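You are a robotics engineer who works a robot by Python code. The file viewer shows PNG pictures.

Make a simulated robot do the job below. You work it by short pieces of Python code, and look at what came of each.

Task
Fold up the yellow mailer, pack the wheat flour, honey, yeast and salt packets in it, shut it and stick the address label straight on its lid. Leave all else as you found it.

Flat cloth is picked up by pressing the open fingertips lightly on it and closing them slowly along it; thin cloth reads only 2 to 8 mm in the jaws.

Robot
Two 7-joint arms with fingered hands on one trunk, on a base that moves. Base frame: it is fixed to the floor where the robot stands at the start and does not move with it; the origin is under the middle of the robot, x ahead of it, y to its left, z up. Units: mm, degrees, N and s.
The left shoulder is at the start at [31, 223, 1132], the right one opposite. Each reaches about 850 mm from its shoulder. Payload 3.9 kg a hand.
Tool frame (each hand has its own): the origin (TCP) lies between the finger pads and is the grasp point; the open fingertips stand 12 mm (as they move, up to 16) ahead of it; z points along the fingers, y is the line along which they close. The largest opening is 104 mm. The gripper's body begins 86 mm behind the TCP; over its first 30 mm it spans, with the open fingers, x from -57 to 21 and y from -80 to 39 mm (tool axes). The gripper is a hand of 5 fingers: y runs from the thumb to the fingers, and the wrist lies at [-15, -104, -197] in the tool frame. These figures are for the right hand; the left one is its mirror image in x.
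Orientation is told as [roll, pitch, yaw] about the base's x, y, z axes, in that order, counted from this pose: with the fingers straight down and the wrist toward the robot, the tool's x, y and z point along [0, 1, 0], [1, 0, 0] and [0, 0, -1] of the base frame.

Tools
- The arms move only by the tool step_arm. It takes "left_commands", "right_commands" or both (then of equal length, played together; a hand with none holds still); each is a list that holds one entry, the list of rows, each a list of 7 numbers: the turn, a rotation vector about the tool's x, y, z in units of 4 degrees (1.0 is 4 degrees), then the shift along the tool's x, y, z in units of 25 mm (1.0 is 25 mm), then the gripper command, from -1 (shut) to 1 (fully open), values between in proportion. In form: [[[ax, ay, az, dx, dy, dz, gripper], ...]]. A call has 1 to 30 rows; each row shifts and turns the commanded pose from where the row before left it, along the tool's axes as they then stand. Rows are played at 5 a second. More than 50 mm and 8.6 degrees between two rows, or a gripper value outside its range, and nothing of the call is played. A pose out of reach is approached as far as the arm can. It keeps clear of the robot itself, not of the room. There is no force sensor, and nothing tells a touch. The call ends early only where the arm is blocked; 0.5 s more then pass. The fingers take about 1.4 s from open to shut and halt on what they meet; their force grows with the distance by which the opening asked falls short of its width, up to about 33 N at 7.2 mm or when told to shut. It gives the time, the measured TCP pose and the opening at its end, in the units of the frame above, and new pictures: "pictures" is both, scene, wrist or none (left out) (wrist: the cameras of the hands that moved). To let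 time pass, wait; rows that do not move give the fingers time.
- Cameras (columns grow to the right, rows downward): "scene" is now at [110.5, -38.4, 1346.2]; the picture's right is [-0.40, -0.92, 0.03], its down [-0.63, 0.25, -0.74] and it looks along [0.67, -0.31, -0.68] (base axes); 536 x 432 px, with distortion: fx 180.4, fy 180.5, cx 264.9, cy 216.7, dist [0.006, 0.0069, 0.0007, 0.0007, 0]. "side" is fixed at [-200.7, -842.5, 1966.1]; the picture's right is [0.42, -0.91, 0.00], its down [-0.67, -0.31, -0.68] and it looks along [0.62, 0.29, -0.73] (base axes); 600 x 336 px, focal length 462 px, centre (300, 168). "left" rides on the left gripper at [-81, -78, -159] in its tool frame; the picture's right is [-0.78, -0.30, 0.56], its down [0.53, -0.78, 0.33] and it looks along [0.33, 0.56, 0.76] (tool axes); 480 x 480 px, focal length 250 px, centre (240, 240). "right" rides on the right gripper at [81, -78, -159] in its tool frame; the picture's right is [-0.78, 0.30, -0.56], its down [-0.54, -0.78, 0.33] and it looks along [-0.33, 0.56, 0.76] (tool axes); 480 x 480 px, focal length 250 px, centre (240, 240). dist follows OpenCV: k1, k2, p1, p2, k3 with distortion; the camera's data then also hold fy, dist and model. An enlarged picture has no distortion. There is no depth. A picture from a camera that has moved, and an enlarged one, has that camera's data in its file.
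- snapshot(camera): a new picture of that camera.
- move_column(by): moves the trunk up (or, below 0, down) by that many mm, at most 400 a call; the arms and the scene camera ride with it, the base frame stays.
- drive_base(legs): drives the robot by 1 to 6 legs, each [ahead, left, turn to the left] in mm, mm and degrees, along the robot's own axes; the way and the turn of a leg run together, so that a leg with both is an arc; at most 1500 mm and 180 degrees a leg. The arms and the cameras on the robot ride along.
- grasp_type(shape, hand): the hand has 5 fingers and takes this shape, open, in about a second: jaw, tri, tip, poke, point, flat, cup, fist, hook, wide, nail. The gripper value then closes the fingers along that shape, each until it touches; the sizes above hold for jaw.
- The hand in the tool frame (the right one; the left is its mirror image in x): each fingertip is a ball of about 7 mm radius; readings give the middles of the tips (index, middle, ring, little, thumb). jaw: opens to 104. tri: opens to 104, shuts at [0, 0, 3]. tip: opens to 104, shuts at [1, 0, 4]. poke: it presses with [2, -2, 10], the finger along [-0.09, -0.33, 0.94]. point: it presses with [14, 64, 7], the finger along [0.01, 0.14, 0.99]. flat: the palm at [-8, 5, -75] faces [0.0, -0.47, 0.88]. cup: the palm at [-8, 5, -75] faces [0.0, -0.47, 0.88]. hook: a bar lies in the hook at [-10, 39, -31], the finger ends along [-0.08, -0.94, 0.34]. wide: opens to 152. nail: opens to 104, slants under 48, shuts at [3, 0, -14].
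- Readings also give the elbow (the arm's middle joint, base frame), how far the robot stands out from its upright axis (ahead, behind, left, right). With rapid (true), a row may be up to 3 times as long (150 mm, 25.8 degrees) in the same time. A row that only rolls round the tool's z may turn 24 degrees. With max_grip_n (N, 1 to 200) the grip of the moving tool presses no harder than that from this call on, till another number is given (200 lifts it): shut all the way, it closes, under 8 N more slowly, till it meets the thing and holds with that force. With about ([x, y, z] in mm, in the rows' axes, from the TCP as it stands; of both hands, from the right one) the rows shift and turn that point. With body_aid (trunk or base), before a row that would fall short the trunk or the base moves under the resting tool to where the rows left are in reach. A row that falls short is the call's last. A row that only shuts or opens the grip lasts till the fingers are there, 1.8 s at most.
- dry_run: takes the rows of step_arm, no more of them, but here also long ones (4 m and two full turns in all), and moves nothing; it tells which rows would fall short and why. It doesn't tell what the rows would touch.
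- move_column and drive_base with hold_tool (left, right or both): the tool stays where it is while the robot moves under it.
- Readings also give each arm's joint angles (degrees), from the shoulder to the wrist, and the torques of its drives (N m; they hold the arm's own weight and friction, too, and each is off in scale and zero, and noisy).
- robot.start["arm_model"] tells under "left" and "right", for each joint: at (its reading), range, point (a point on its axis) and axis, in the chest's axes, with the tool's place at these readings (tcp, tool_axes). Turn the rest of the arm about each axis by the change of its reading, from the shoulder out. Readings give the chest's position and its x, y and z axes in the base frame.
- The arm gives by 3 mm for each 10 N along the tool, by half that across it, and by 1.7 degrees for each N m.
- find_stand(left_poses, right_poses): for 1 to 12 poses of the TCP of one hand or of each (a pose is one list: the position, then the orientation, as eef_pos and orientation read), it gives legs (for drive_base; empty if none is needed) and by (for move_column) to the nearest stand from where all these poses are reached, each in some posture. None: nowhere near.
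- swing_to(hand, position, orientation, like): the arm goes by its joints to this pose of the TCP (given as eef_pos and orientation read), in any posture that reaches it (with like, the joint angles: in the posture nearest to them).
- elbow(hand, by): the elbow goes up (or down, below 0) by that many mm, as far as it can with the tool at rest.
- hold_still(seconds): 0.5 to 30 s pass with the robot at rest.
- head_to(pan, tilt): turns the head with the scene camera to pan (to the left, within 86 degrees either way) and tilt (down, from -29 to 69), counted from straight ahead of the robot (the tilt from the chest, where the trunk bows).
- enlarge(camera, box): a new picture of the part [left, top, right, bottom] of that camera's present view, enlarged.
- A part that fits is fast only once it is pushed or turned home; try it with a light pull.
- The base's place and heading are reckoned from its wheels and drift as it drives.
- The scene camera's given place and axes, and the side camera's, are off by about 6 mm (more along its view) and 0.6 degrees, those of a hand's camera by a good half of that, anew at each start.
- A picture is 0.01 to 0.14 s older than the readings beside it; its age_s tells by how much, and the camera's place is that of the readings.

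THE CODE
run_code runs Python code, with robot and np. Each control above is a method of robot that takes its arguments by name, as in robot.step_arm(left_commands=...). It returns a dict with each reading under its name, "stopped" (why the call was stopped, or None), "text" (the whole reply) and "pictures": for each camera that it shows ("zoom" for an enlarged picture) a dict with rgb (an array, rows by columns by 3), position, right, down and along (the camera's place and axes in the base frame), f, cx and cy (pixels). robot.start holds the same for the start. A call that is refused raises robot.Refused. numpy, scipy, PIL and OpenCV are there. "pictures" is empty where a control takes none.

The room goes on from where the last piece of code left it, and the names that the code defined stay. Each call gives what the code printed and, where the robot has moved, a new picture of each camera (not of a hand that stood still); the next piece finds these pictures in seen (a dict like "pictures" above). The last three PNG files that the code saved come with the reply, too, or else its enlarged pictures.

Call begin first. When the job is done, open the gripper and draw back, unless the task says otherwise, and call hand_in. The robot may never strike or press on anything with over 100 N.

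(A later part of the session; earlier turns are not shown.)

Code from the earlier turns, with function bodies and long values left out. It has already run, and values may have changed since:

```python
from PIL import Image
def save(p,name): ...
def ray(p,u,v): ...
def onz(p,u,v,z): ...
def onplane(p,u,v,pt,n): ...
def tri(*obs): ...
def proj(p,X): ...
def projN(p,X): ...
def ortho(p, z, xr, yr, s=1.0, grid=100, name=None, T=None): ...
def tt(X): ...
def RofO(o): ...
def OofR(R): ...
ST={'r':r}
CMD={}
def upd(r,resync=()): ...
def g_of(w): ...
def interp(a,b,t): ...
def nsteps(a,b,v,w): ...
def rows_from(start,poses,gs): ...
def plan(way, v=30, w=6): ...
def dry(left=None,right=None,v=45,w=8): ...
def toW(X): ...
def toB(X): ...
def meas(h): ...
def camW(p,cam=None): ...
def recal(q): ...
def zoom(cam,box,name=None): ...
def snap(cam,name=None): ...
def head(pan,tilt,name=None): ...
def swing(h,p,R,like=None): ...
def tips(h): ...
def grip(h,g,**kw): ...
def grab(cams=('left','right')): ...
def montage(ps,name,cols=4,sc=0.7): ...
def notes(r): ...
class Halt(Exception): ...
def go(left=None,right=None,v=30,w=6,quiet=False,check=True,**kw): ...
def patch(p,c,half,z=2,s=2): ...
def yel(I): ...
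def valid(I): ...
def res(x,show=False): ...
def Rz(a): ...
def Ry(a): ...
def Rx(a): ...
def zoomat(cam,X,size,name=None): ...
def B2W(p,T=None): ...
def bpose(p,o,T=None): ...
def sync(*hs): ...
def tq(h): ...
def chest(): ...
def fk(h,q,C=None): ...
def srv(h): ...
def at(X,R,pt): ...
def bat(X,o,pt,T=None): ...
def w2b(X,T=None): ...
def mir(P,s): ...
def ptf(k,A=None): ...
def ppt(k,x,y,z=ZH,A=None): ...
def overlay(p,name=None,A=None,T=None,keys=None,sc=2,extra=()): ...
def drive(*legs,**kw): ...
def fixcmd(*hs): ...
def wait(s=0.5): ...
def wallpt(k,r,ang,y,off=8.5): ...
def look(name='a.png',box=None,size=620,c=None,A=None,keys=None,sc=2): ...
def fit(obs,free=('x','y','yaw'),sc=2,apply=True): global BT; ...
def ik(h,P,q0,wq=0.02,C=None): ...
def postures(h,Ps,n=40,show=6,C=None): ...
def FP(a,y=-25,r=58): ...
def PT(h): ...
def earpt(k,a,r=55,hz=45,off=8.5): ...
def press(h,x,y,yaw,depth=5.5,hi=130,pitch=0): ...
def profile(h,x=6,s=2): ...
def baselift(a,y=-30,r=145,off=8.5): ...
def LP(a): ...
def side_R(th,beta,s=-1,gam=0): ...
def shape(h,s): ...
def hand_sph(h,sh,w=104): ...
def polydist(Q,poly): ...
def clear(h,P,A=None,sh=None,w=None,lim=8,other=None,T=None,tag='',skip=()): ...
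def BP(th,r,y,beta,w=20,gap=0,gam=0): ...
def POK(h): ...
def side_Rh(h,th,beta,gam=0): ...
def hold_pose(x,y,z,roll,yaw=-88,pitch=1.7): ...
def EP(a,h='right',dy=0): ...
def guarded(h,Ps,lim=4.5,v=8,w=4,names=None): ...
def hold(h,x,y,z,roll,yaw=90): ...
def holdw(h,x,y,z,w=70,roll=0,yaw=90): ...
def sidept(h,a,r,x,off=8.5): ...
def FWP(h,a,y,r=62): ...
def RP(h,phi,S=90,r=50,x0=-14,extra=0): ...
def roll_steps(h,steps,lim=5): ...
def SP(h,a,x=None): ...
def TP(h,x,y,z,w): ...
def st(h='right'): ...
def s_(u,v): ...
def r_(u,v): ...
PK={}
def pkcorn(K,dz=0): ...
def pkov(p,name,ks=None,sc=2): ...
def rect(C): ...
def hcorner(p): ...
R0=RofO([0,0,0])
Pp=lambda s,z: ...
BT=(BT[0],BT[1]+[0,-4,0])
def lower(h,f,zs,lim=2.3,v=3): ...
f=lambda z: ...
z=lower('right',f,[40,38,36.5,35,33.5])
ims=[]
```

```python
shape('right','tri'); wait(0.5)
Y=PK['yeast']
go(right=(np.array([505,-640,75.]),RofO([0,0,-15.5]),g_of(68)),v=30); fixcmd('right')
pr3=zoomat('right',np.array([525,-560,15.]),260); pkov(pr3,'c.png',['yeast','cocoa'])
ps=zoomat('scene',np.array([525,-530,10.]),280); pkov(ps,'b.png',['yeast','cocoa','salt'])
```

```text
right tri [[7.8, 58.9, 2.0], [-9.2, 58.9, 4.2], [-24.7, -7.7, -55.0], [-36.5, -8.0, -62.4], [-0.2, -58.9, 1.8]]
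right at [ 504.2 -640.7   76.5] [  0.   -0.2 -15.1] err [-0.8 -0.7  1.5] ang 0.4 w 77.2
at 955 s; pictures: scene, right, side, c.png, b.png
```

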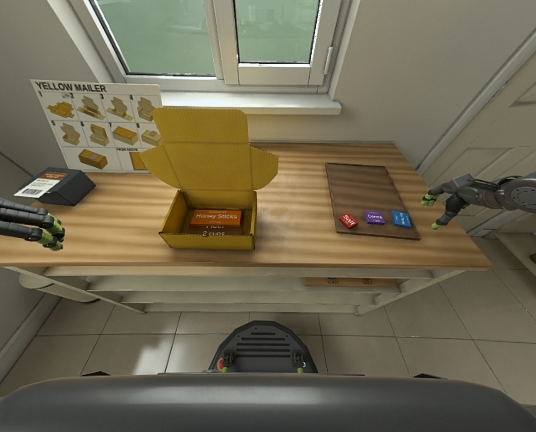

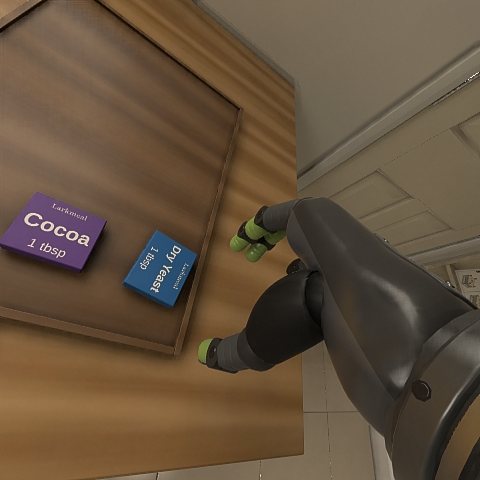

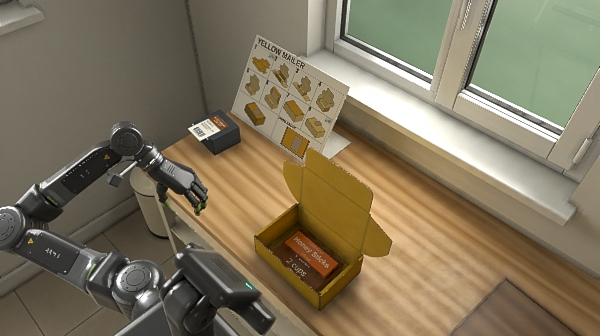

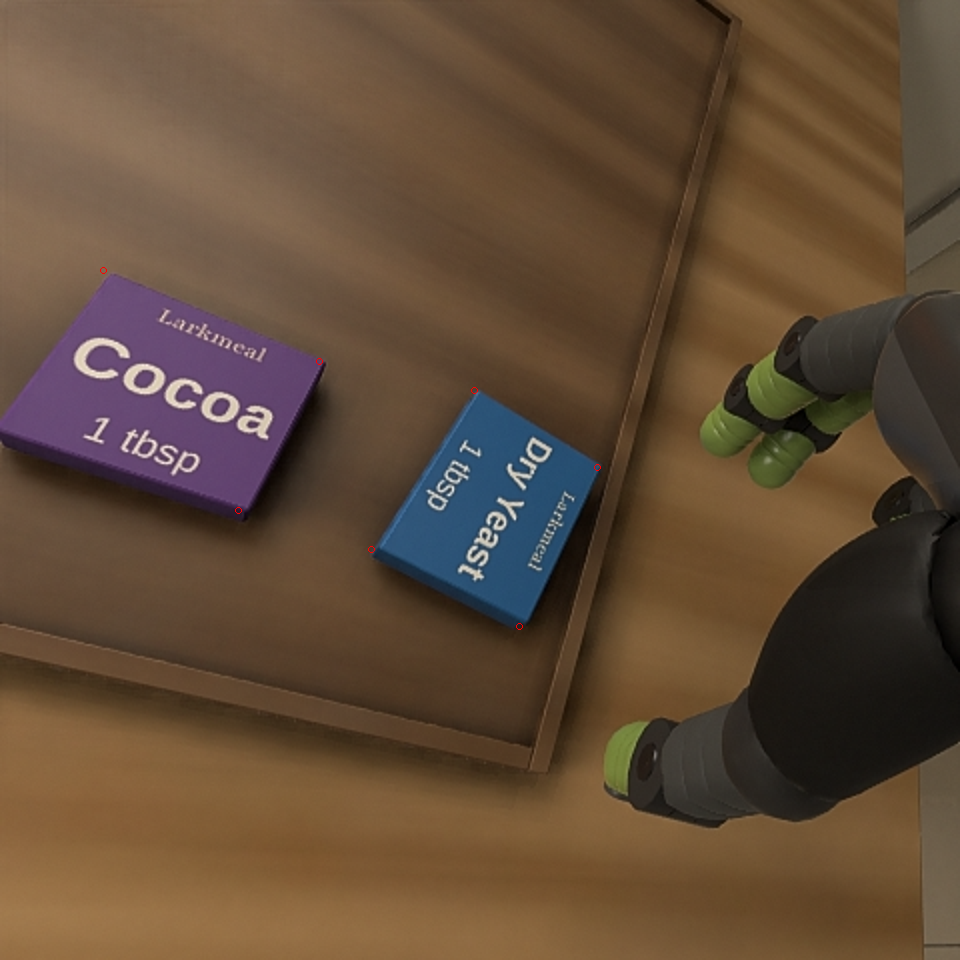

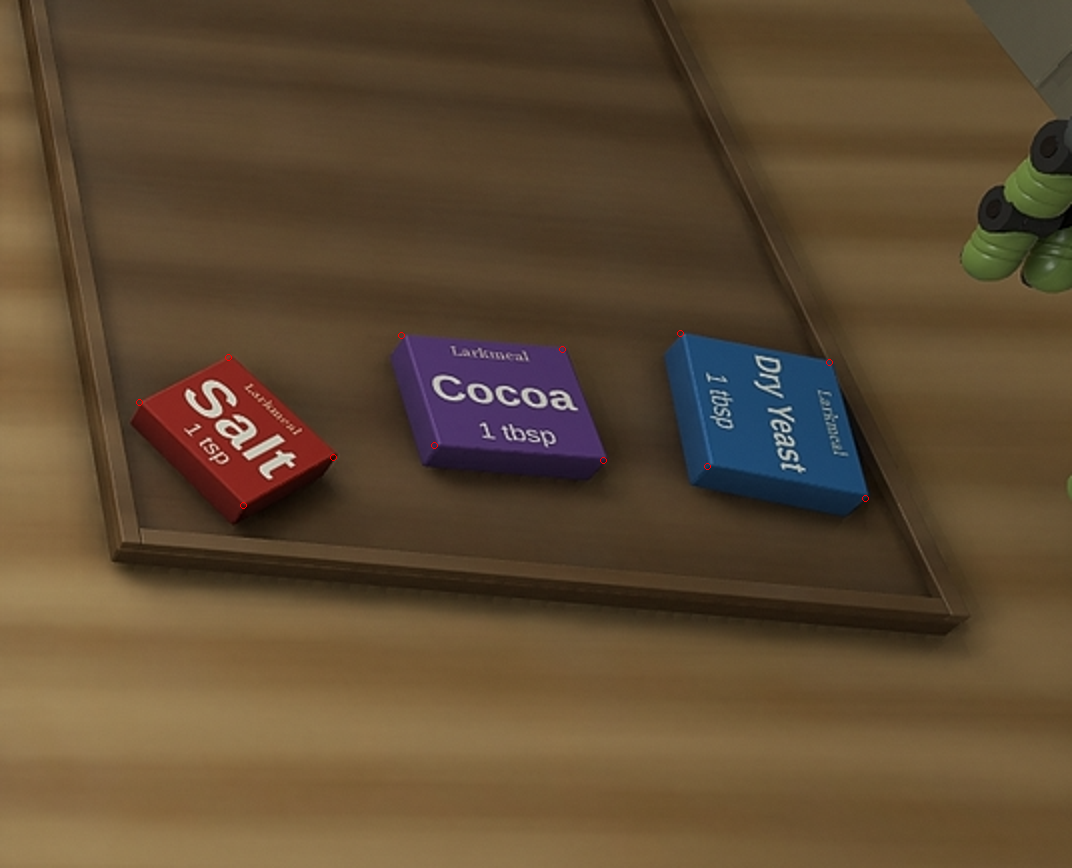

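```python
RY=RofO([0,-0.8,-15.5]); f=lambda z:(np.array([529.8,-600.,z]),RY)
go(right=f(45),v=15); fixcmd('right')
go(right=f(25),v=8,quiet=True)
z=lower('right',f,[21,19.5,18,16.5],lim=1.8)
grip('right',-1,max_grip_n=4); wait(1.5); print(ST['r']['right_width'],ST['r']['right_fingertips'],meas('right')[0])
p0=zoom('right',[150,200,330,380])
go(right=f(30),v=3)
q=np.array([560,-585,30.])
go(right=[(q,RY),(q+[30,10,8],RY),(q+[10,20,8],RY),(q+[50,10,0],RY),(q+[30,30,8],RY),(q+[10,0,8],RY),(q+[55,10,4],RY)],v=14); print(ST['r']['right_width'],ST['r']['right_fingertips'])
p1=zoom('right',[150,200,330,380]); Image.fromarray(np.hstack([p0['rgb'],p1['rgb']])).save('c.png')
ps=zoomat('scene',meas('right')[0],160); pkov(ps,'b.png',['cocoa'])
```

```text
right at [ 530.9 -599.7   44.4] [ -0.4  -0.7 -15.6] err [ 1.1  0.3 -0.6] ang 0.4 w 66.4
21 [ 0.8 -0.1  1.3] [ 7.7  2.7  7.2 -0.  -0.5  0.5  0. ] 66.4
19.5 [-0.7 -0.3  0.4] [ 7.8  3.6  7.   0.7 -0.6  0.5  0.1] 66.4
18 [-0.4 -0.3  1.7] [ 7.   2.9  6.4  0.1 -0.3  0.3 -0. ] 66.4
16.5 [0.7 1.3 3.1] [ 5.6  2.4  4.8  0.3 -0.1  0.  -0.1] 69.8
right w 54.6 [[7.5, 30.1, 3.9], [-8.5, 28.8, 3.5], [-24.5, -6.9, -55.2], [-36.6, -7.2, -61.6], [0.5, -40.6, 3.9]] 
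49.2 [[9.3, 26.7, 4.0], [-9.1, 26.5, 3.8], [-24.5, -5.7, -60.7], [-37.0, -5.7, -66.8], [0.5, -40.6, 3.9]] [ 530.6 -598.7   19.3]
right at [ 530.8 -598.9   30.8] [ -0.1  -1.1 -15.4] err [1.  1.1 0.8] ang 0.3 w 48.1
right at [ 615.  -574.8   34.9] [ -0.1  -0.9 -15.5] err [0.  0.2 0.9] ang 0.1 w 48.1
48.1 [[9.3, 26.7, 4.0], [-9.1, 26.5, 3.8], [-25.2, -6.0, -62.4], [-37.0, -5.7, -66.8], [0.5, -40.6, 3.9]]
at 969 s; pictures: scene, right, side, c.png, b.png
```

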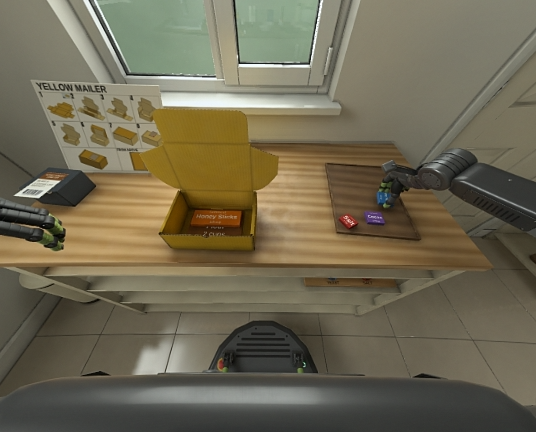

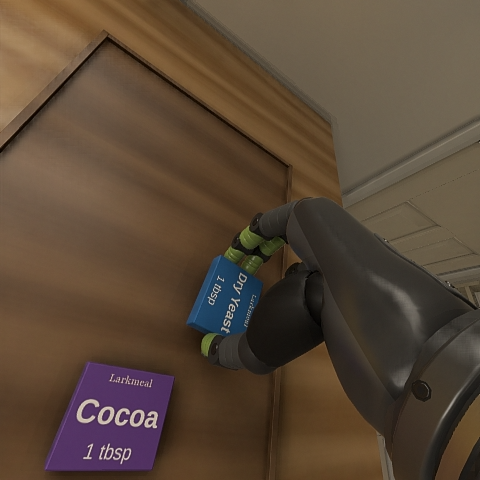

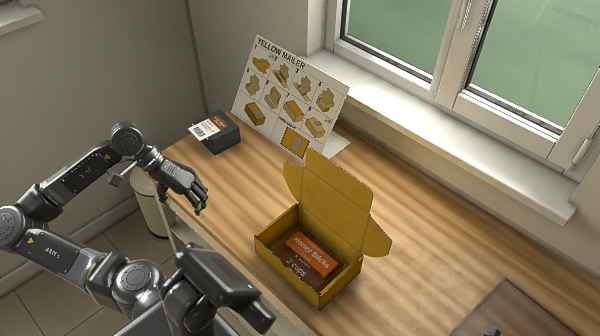

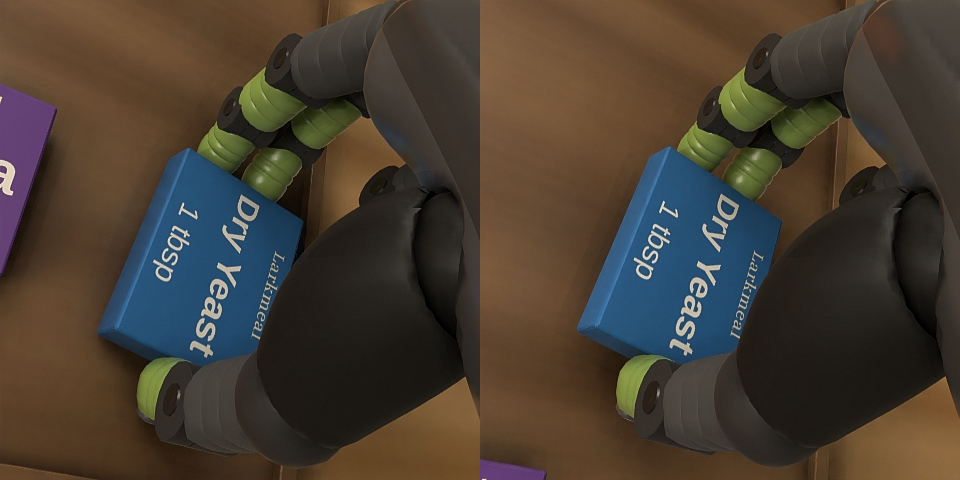

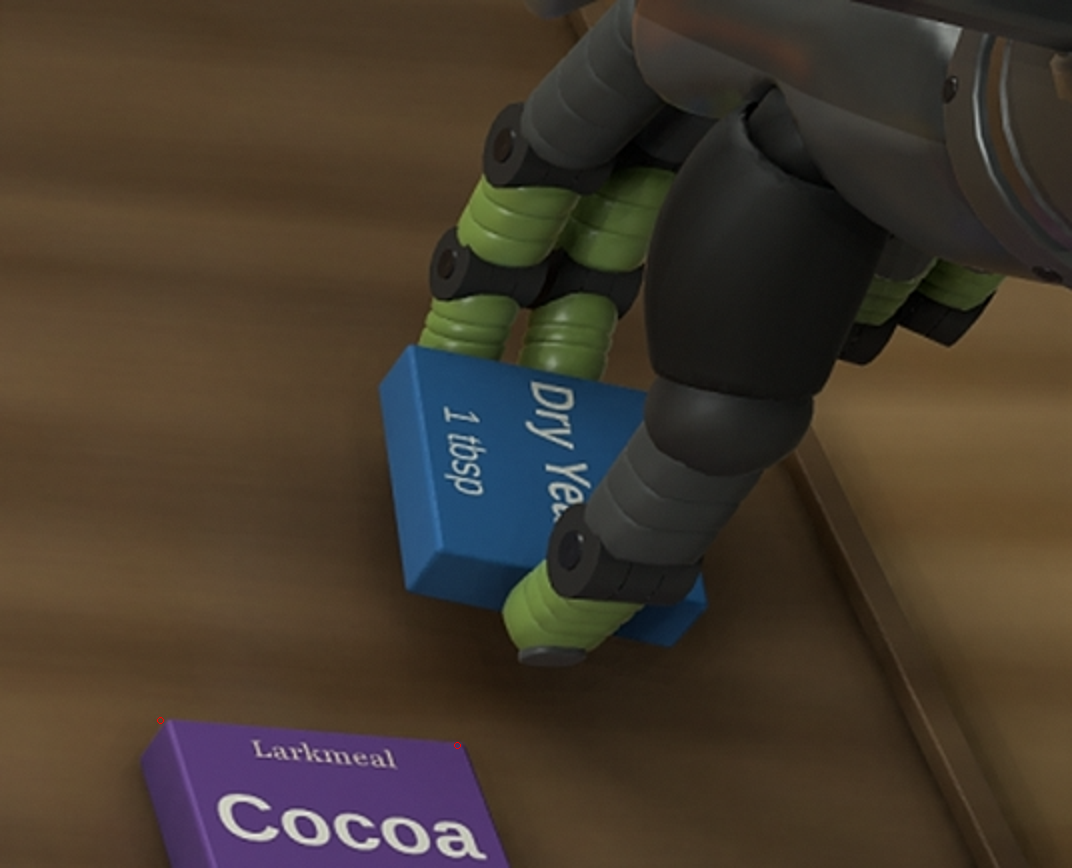

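```python
R90=BT[0]@RofO([0,-0.8,90])
go(right=[(np.array([615,-400,36.]),RofO([0,-0.8,10])),(np.array([480,-230,32.]),R90)],v=14,w=6)
print(ST['r']['right_width'],ST['r']['right_joint angles'])
fy=lambda x,y,z:(B2W([x,y,z]),R90)
dry(right=[(np.array([480,-230,112.]),R90),fy(-25,-60,112),fy(-33,42,105),fy(-34,42,36)])
clear('right',fy(-34,42,36)+(g_of(64),),sh='jaw')
p1=zoom('right',[150,200,330,380]); Image.fromarray(np.hstack([p0['rgb'],p1['rgb']])).save('c.png')
```

```text
right at [ 481.  -228.4   31.9] [-0.2 -0.4 89.2] err [ 1.   1.6 -0.1] ang 0.5 w 48.1
48.1 [83.8, 45.6, -86.2, 108.8, 100.7, -55.7, -32.4]
every row is in reach
right fingertips at the last pose, as now bent (base frame): [[418.0, -516.0, 881.0], [435.0, -522.0, 881.0], [438.0, -558.0, 946.0], [449.0, -562.0, 951.0], [403.0, -582.0, 881.0]]
 {'mid/IL': 7.3}
at 976 s; pictures: scene, right, side, c.png
```

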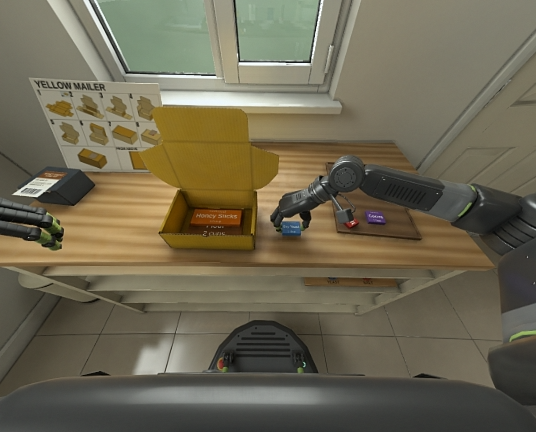

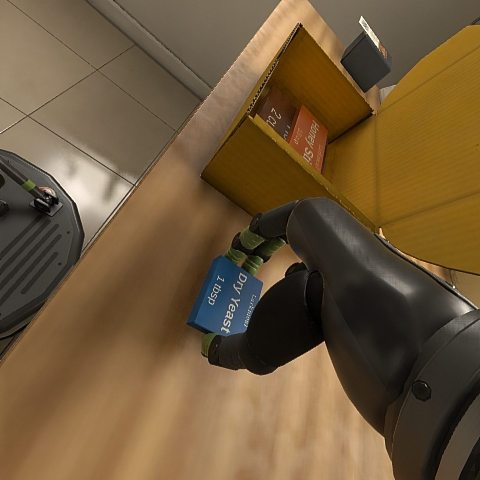

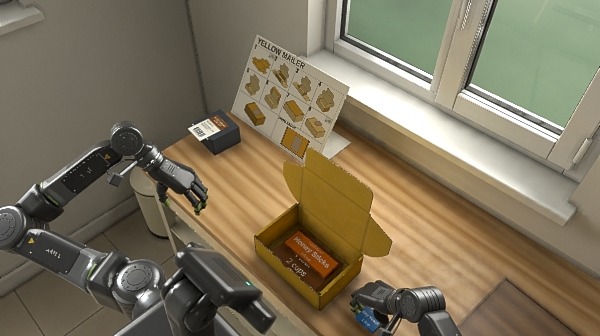

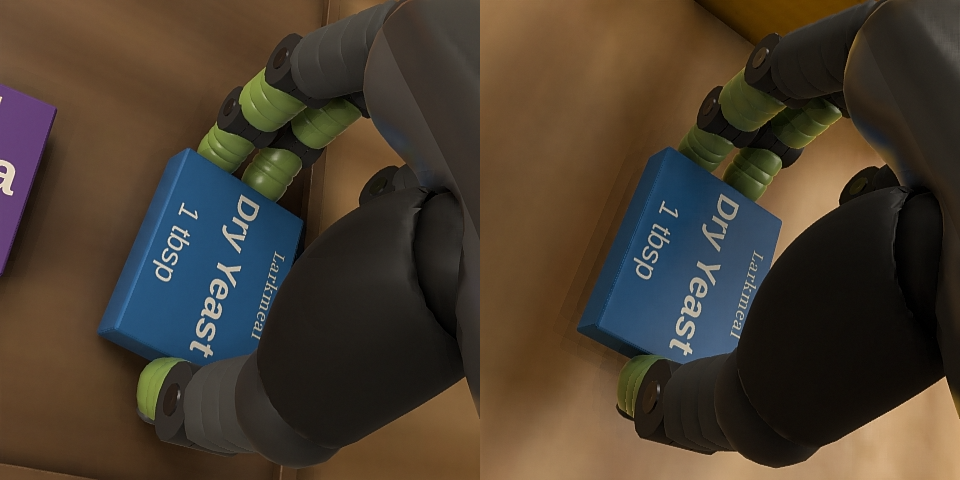

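```python
go(right=[(np.array([480,-225,108.]),R90),fy(-27,-60,108),fy(-34,20,100),fy(-36,42,58)],v=13); fixcmd('right')
overlay(snap('right'),'c.png',keys=['base','F','B'])
f=lambda z: fy(-36,42,z)
go(right=f(44),v=5,quiet=True)
z=lower('right',f,[40,38,36.5,35],lim=1.6)
go(right=f(z+1.5),v=3,quiet=True)
overlay(snap('right'),'b.png',keys=['base','F','B'])
```

```text
right at [466.4  39.8  55.9] [-0.2 -0.4 89.1] err [-0.6 -0.5 -2.1] ang 0.4 w 0.0
40 [1.6 0.1 1.5] [15.1 -0.1  7.2  0.4 -0.   0.8  0. ] 0.0
38 [ 1.1 -0.4  1.2] [15.4  0.1  7.4  0.5  0.   0.9  0.1] 0.0
36.5 [ 1.2 -0.9  1.5] [15.1 -0.3  7.4  0.3  0.   0.8  0. ] 0.0
35 [ 0.6 -0.2  1.7] [14.8 -0.5  6.7  0.3 -0.   0.6 -0. ] 0.0
at 986 s; pictures: scene, right, side, c.png, b.png
```

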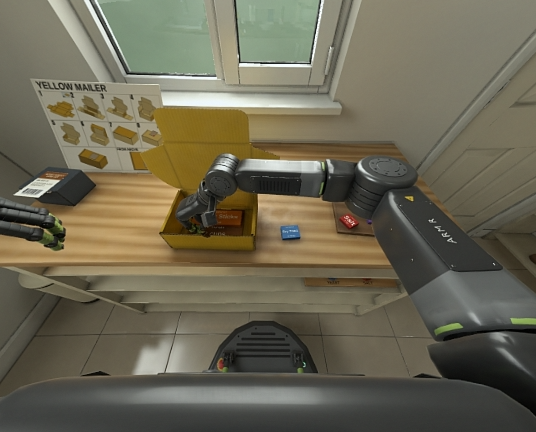

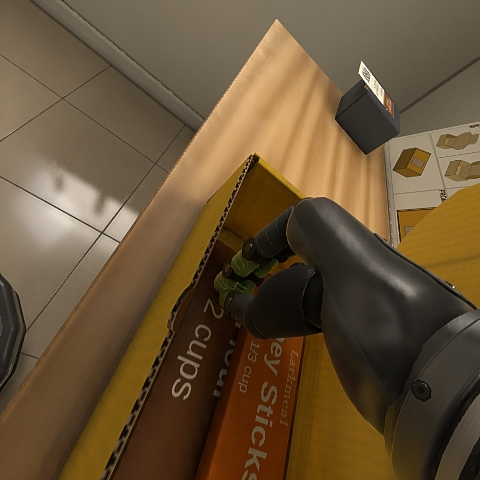

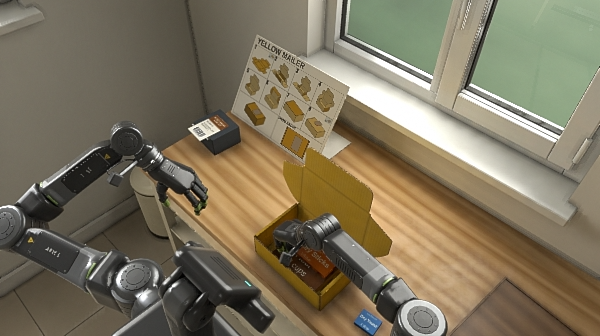

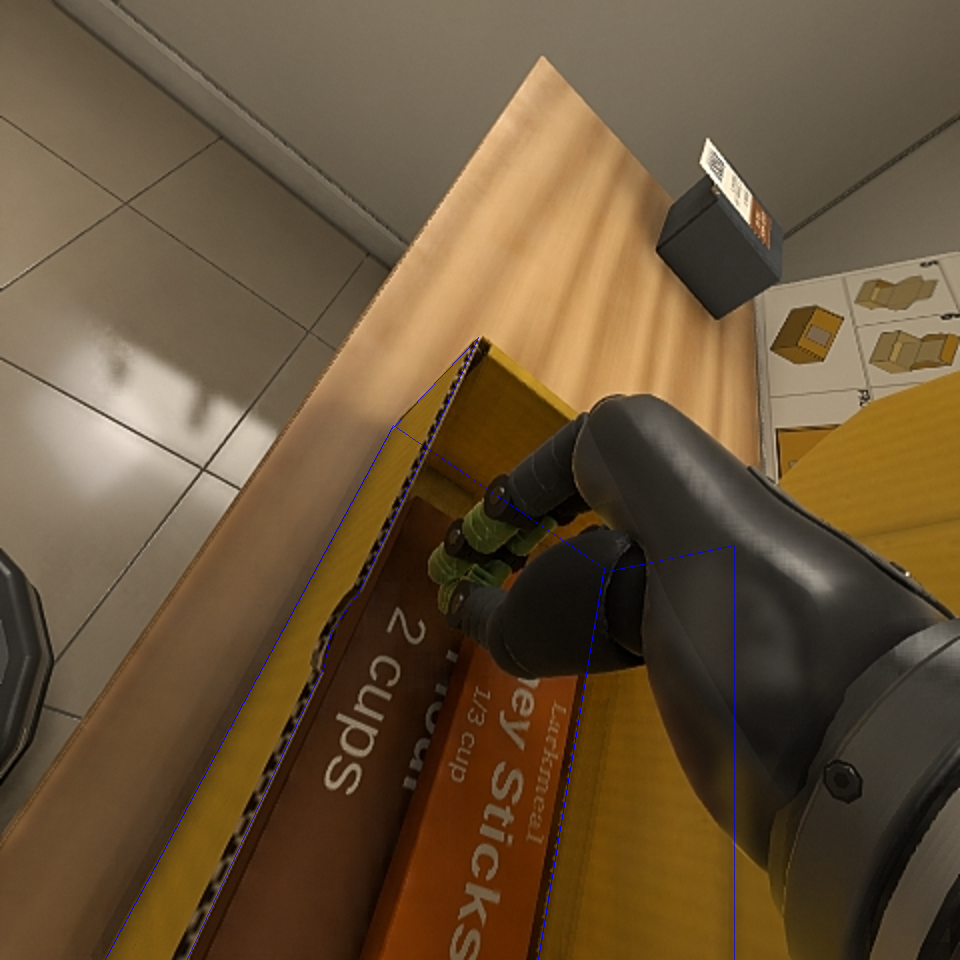

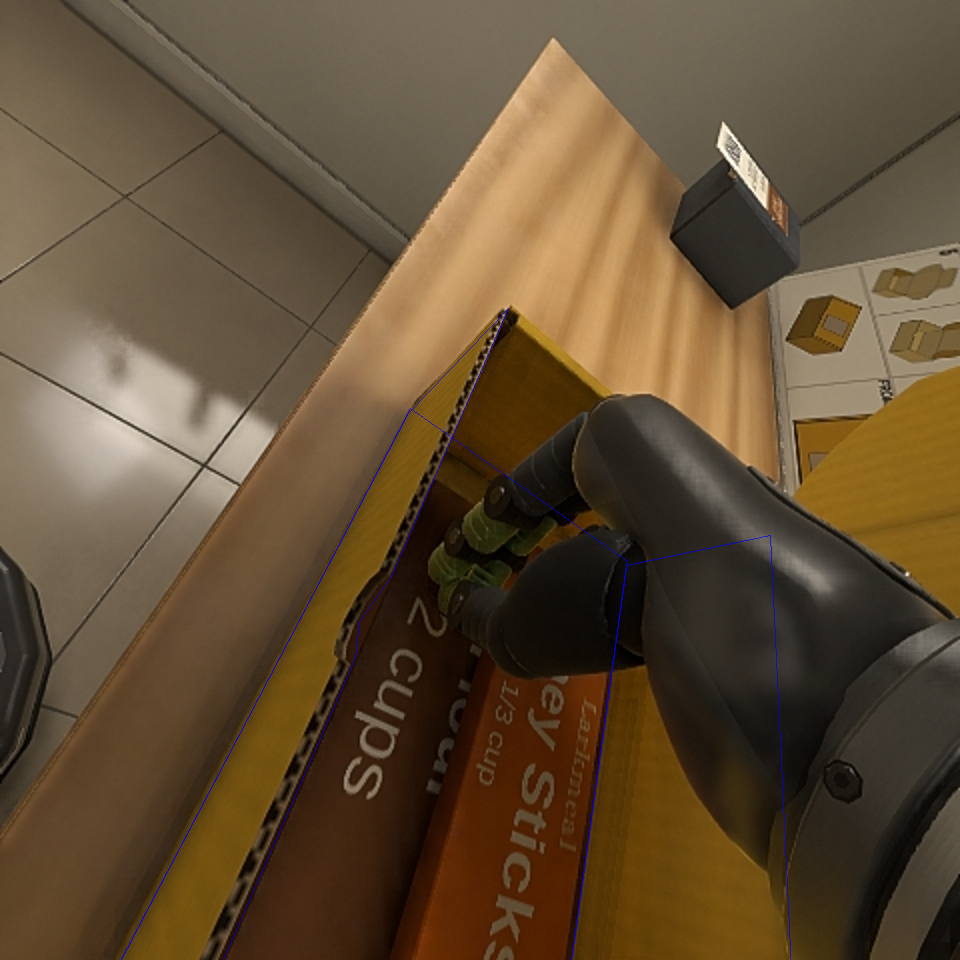

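```python
go(right=[fy(-34,30,60),fy(-27,10,115),(np.array([480,-200,120.]),R90),(np.array([520,-290,50.]),RofO([0,0,45]),g_of(66))],v=22,max_grip_n=200); fixcmd('right')
pr3=zoomat('right',np.array([485,-232,5.]),130); Image.fromarray(pr3['rgb']).resize((960,960),Image.BICUBIC).save('c.png')
ps=zoomat('scene',np.array([485,-232,5.]),130); overlay(ps,'b.png',keys=['base'])
```

```text
right at [ 519.3 -290.1   50.9] [-0.1 -0.1 44.9] err [-0.7 -0.1  0.9] ang 0.2 w 63.2
at 991 s; pictures: scene, right, side, c.png, b.png
```

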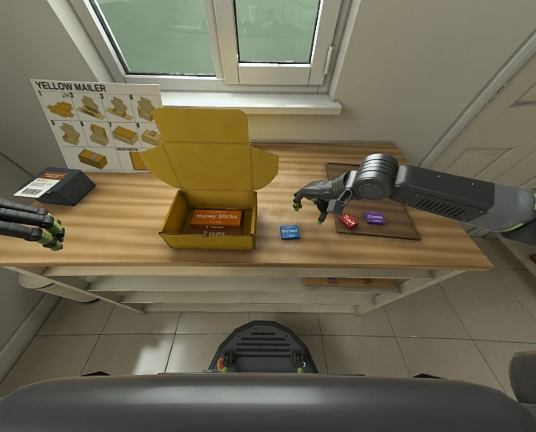

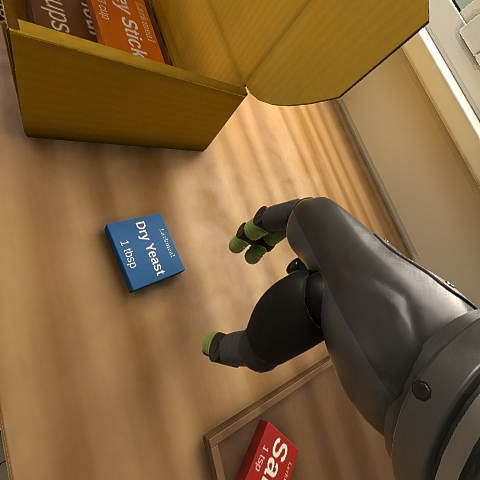

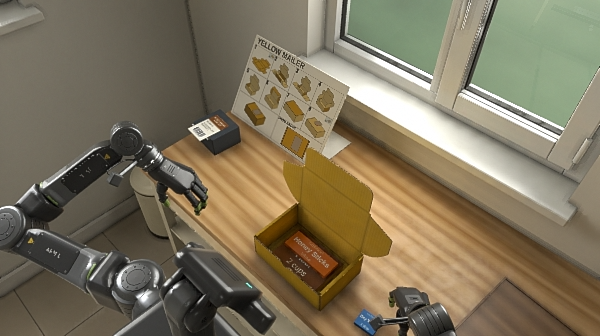

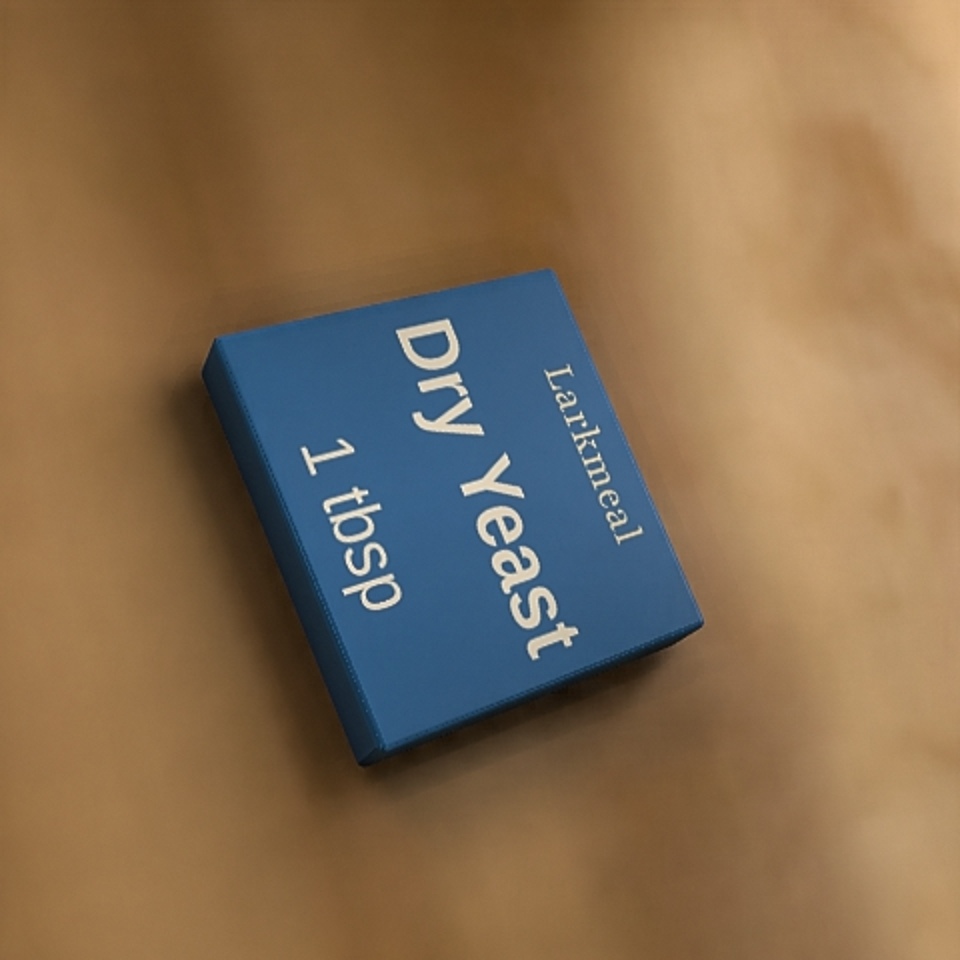

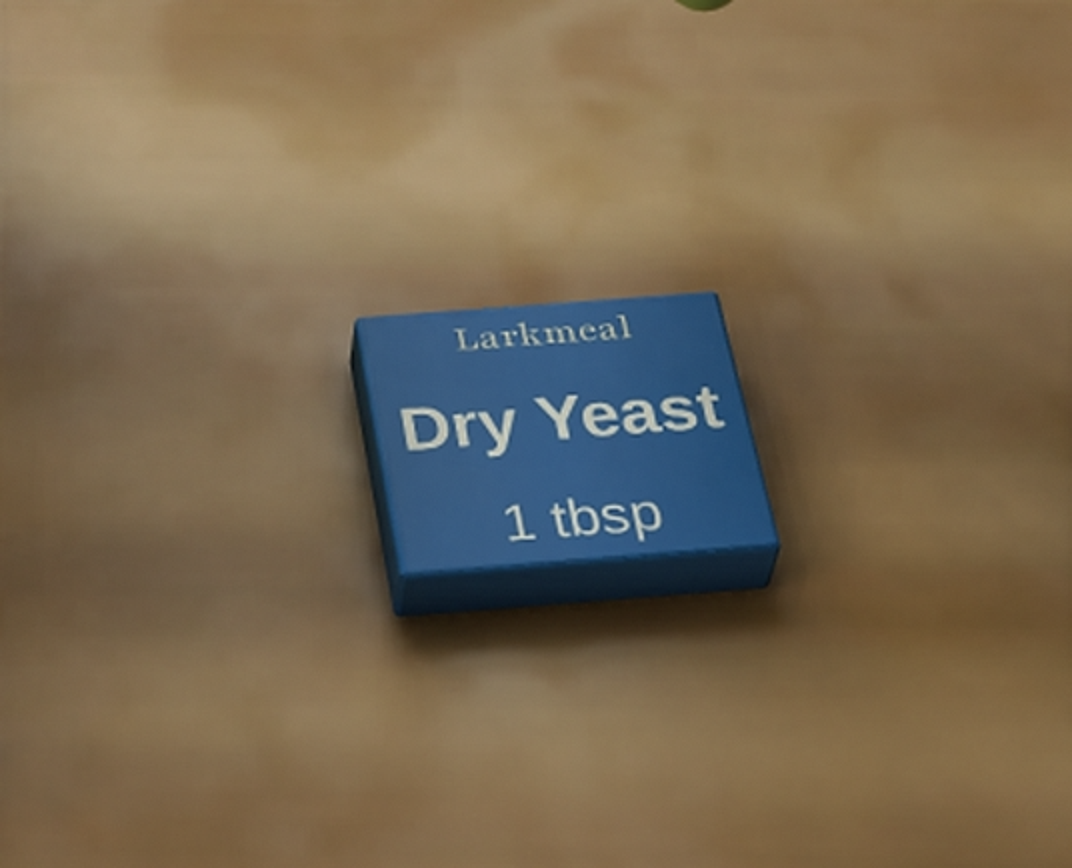

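```python
X=[tri((ps,*r_(*a)),(pr3,*r_(*b))) for a,b in [((405,575),(215,336)),((356,319),(553,268)),((718,292),(705,623)),((780,542),(384,751))]]
print(X); PK['yeast']=Y=rect([x[0] for x in X]); print(Y)
print(tri((ps,*r_(395,617)),(pr3,*r_(199,376))),tri((ps,*r_(770,587)),(pr3,*r_(362,769))))
```

```text
[(array([ 456.6, -208.6,   11.9]), [0.3, 0.3]), (array([ 502. , -204. ,   10.6]), [0.3, 0.3]), (array([ 506.7, -259. ,   11.6]), [0.3, 0.3]), (array([ 462.2, -263.3,   12. ]), [0.5, 0.5])]
{'c': array([ 481.9, -233.7,   11.5]), 'lx': np.float64(45.2), 'ly': np.float64(55.1), 'yaw': np.float64(5.5)}
(array([ 456.9, -208.5,   -1. ]), [0.7, 0.7]) (array([ 462.1, -263.6,   -0. ]), [0.3, 0.3])
at 991 s; pictures: none, as the robot has not moved
```

```python
RS=RofO([0,-0.8,28.8])
go(right=(np.array([515,-440,62.]),RS,g_of(51)),v=22); fixcmd('right'); wait(0.5); print(ST['r']['right_fingertips'])
pr3=zoomat('right',np.array([510,-410,12.]),150); pkov(pr3,'c.png',['salt'])
ps=zoomat('scene',np.array([510,-410,12.]),150); pkov(ps,'b.png',['salt'])
```

```text
right at [ 518.4 -438.7   61.7] [-0.4 -0.8 28.9] err [ 3.4  1.3 -0.3] ang 0.4 w 51.1
[[7.7, 32.6, 3.7], [-9.1, 32.9, 3.7], [-25.2, -6.4, -56.3], [-35.8, -7.9, -61.9], [-0.3, -33.2, 3.4]]
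at 994 s; pictures: scene, right, side, c.png, b.png
```

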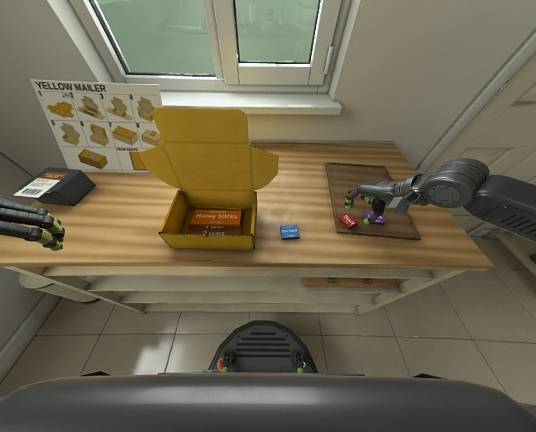

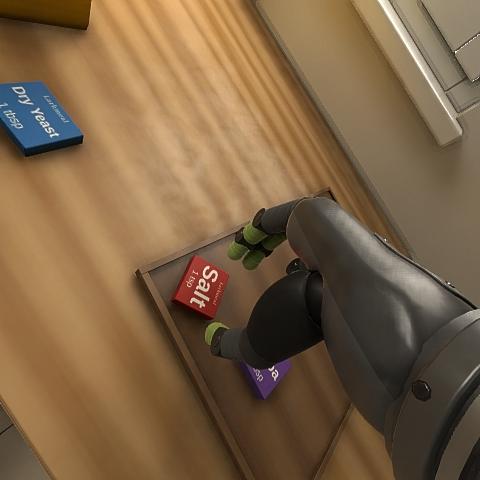

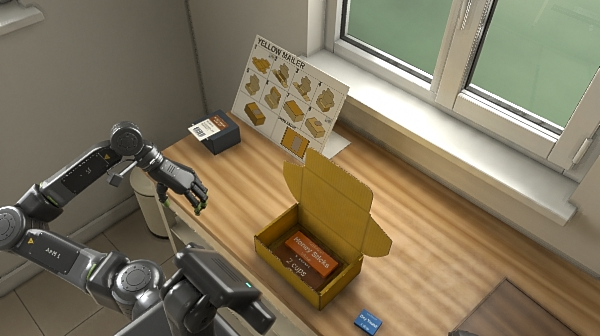

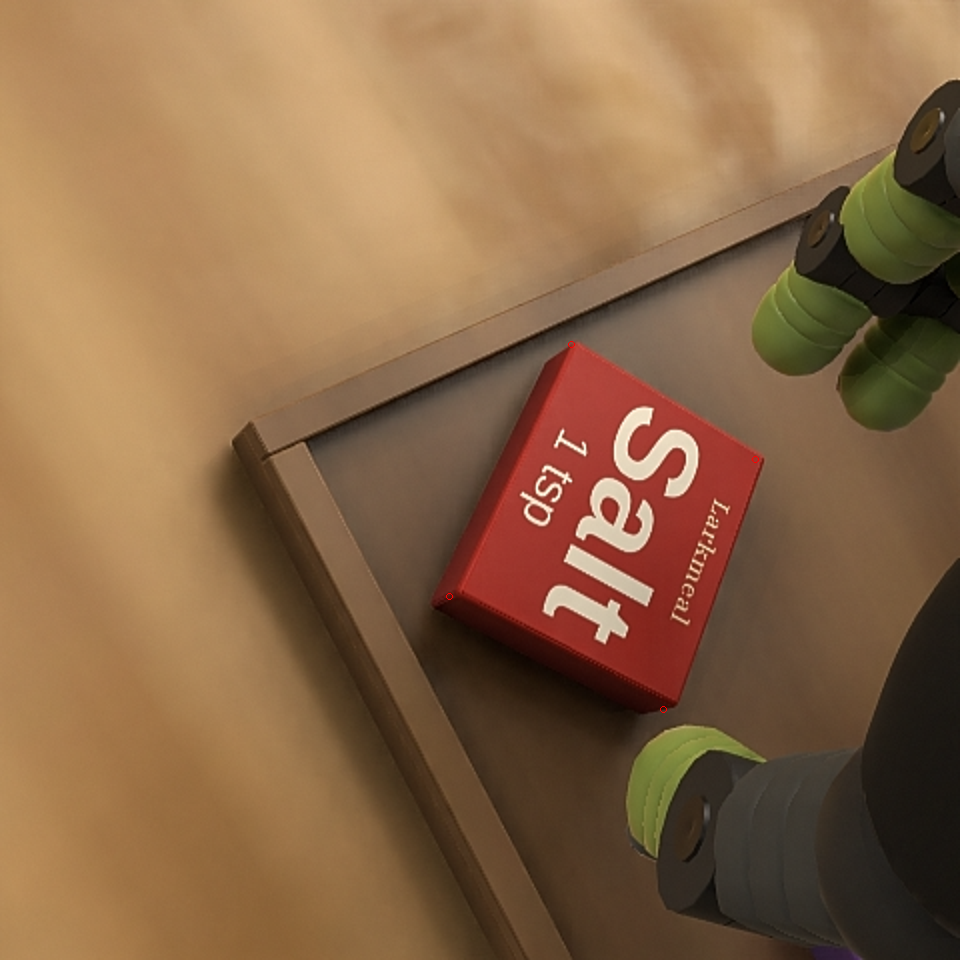

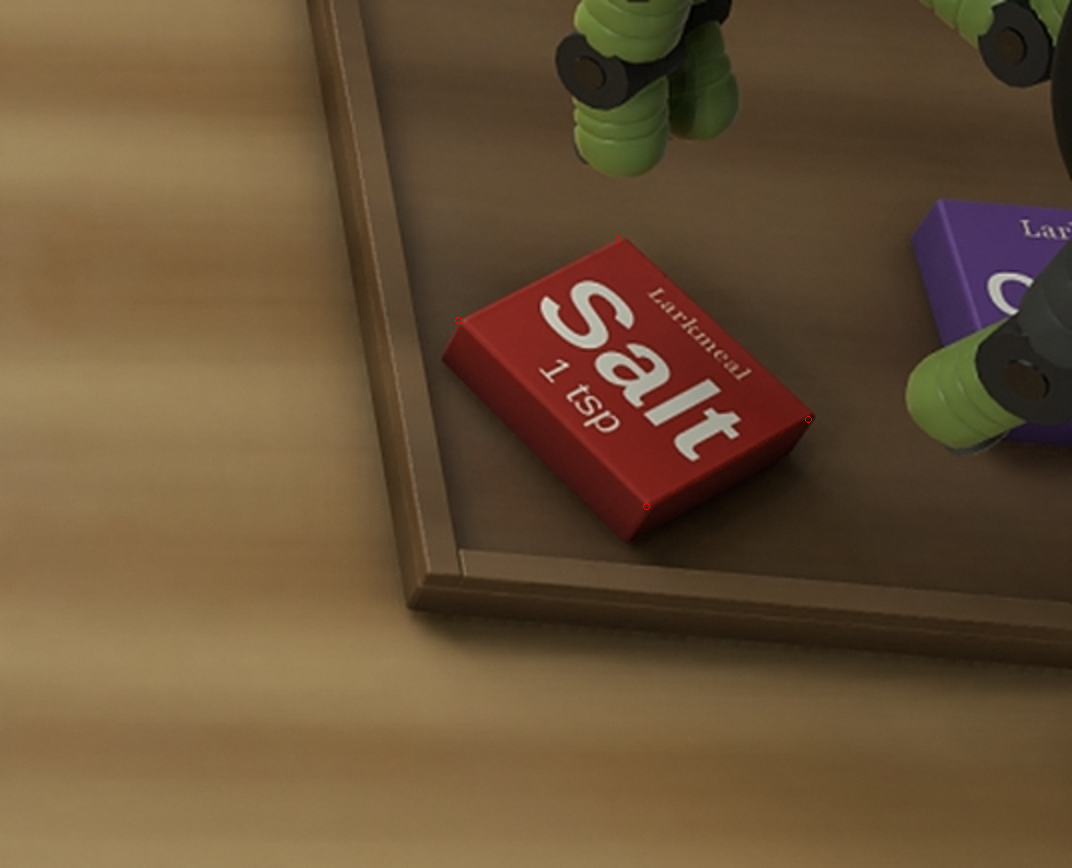

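```python
X=[tri((ps,*r_(*a)),(pr3,*r_(*b))) for a,b in [((462,323),(577,343)),((622,237),(764,459)),((816,417),(679,704)),((649,507),(459,594))]]
print(X); PK['salt']=S=rect([x[0] for x in X]); print(S)
cor=tri((ps,*r_(426,574)),(pr3,*r_(250,421))); print('corner',cor,tri((ps,*r_(411,609)),(pr3,*r_(233,442))),tri((ps,*r_(463,550)),(pr3,*r_(302,443))),'saltbot',tri((ps,*r_(632,542)),(pr3,*r_(432,603))))
RS=RofO([0,-0.8,S['yaw']+90]); f=lambda z:(np.array([S['c'][0],S['c'][1],z]),RS)
go(right=f(40),v=10); fixcmd('right'); go(right=f(27),v=5)
z=lower('right',f,[22,20.5,19,17.5],lim=1.6)
go(right=f(z+1),v=3,quiet=True)
grip('right',-1,max_grip_n=4); wait(1.5); print(ST['r']['right_width'],ST['r']['right_fingertips'],meas('right')[0])
p0=zoom('right',[150,200,330,380]); Image.fromarray(p0['rgb']).save('c.png')
```

```text
[(array([ 532.8, -399.2,   18.2]), [0.8, 0.8]), (array([ 552. , -433.2,   18.3]), [0.3, 0.3]), (array([ 513.1, -455.7,   17.7]), [1.0, 1.0]), (array([ 494. , -421.5,   17.2]), [0.6, 0.6])]
{'c': array([ 523. , -427.4,   17.8]), 'lx': np.float64(39.1), 'ly': np.float64(44.9), 'yaw': np.float64(-60.3)}
corner (array([ 485.1, -383.8,    9.7]), [0.6, 0.6]) (array([ 484.8, -384.4,   -0.6]), [0.7, 0.7]) (array([ 489. , -390.5,   11.4]), [0.7, 0.7]) saltbot (array([ 492.7, -421.1,    8.9]), [1.0, 1.0])
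right at [ 523.5 -427.5   38.7] [-0.3 -0.8 29.8] err [ 0.6 -0.1 -1.3] ang 0.3 w 51.1
right at [ 523.4 -427.    26.9] [-0.3 -0.8 29.8] err [ 0.4  0.4 -0.1] ang 0.3 w 51.1
22 [0.7 1.  0.5] [ 9.6  1.5  6.9  0.5 -0.2  0.8  0.1] 51.1
20.5 [ 1.   0.4 -1.6] [ 9.5  2.2  6.8  1.1 -0.1  0.8 -0. ] 51.1
19 [ 1.4  0.8 -0.3] [ 9.1  1.5  6.5  0.4 -0.3  0.7  0.1] 51.0
17.5 [1.1 0.7 1.1] [ 8.4  2.5  5.5  0.9 -0.1  0.4 -0.1] 51.0
right w 40.8 [[9.5, 25.8, 3.9], [-7.7, 25.9, 4.5], [-25.0, -6.6, -59.4], [-35.9, -8.2, -65.8], [0.3, -31.8, 2.4]] 
40.4 [[9.5, 25.8, 3.9], [-7.7, 25.9, 4.5], [-26.0, -6.9, -62.8], [-35.8, -5.6, -67.9], [0.3, -31.8, 2.4]] [ 523.6 -427.    18.8]
at 1001 s; pictures: scene, right, side, c.png
```

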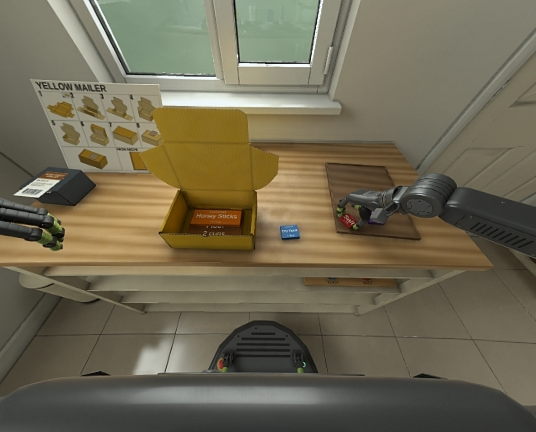

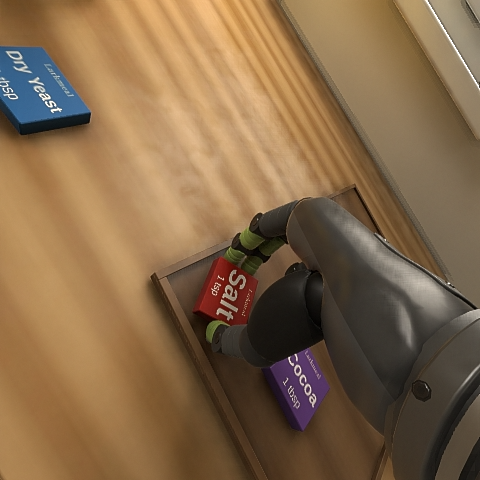

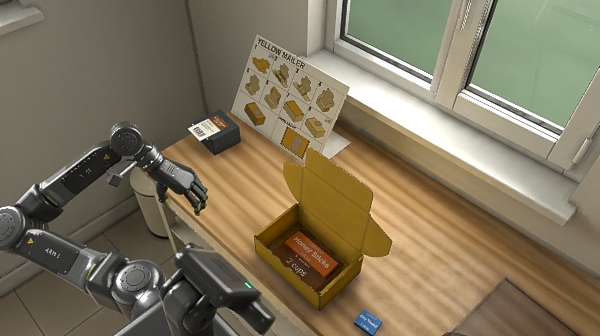

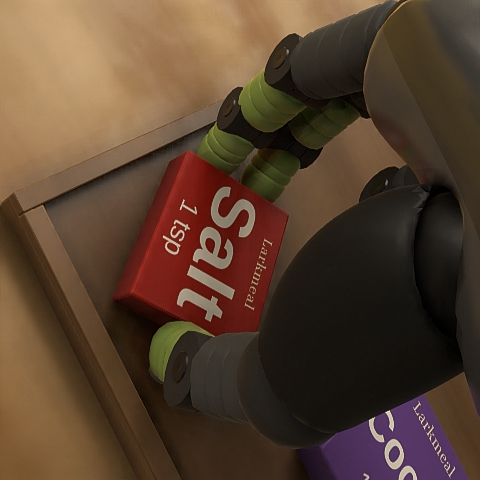

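```python
dg=np.array([np.cos(np.radians(-51)),np.sin(np.radians(-51)),0]); pn=np.array([np.cos(np.radians(39)),np.sin(np.radians(39)),0])
RC=RofO([0,-0.8,39]); CO=np.array([485.,-384,0])
fc=lambda z,d=9,l=5:(CO+dg*d+pn*l+[0,0,z],RC)
go(right=f(28),v=3,quiet=True); go(right=fc(28),v=6,w=2); print(ST['r']['right_width'])
p1=zoom('right',[150,200,330,380])
for z in (24,22,20,18,16):
    go(right=fc(z),v=2,quiet=True); print(z,meas('right')[0],tq('right'),ST['r']['right_width'])
p2=zoom('right',[150,200,330,380]); Image.fromarray(np.hstack([p0['rgb'],p1['rgb'],p2['rgb']])).save('c.png')
ps=zoomat('scene',meas('right')[0],150); overlay(ps,'b.png',keys=['base'])
```

```text
right at [ 495.8 -385.7   27.8] [-0.5 -0.9 38.9] err [ 1.2  2.1 -0.2] ang 0.5 w 40.0
40.0
24 [ 496.2 -388.7   24.1] [ 9.3  1.6  6.3  0.7 -0.1  0.7  0.1] 40.0
22 [ 495.1 -387.    23.5] [ 7.7  2.2  5.4  1.2 -0.   0.5  0.1] 40.9
20 [ 495.6 -387.7   21.8] [ 7.5  2.6  4.9  0.8 -0.1  0.3 -0. ] 40.9
18 [ 493.5 -389.4   17.8] [ 8.7  2.6  6.   0.8 -0.1  0.6  0.1] 40.4
16 [ 493.4 -387.9   16.6] [ 8.3  2.   5.8  0.5 -0.2  0.6  0.1] 38.8
at 1008 s; pictures: scene, right, side, c.png, b.png
```

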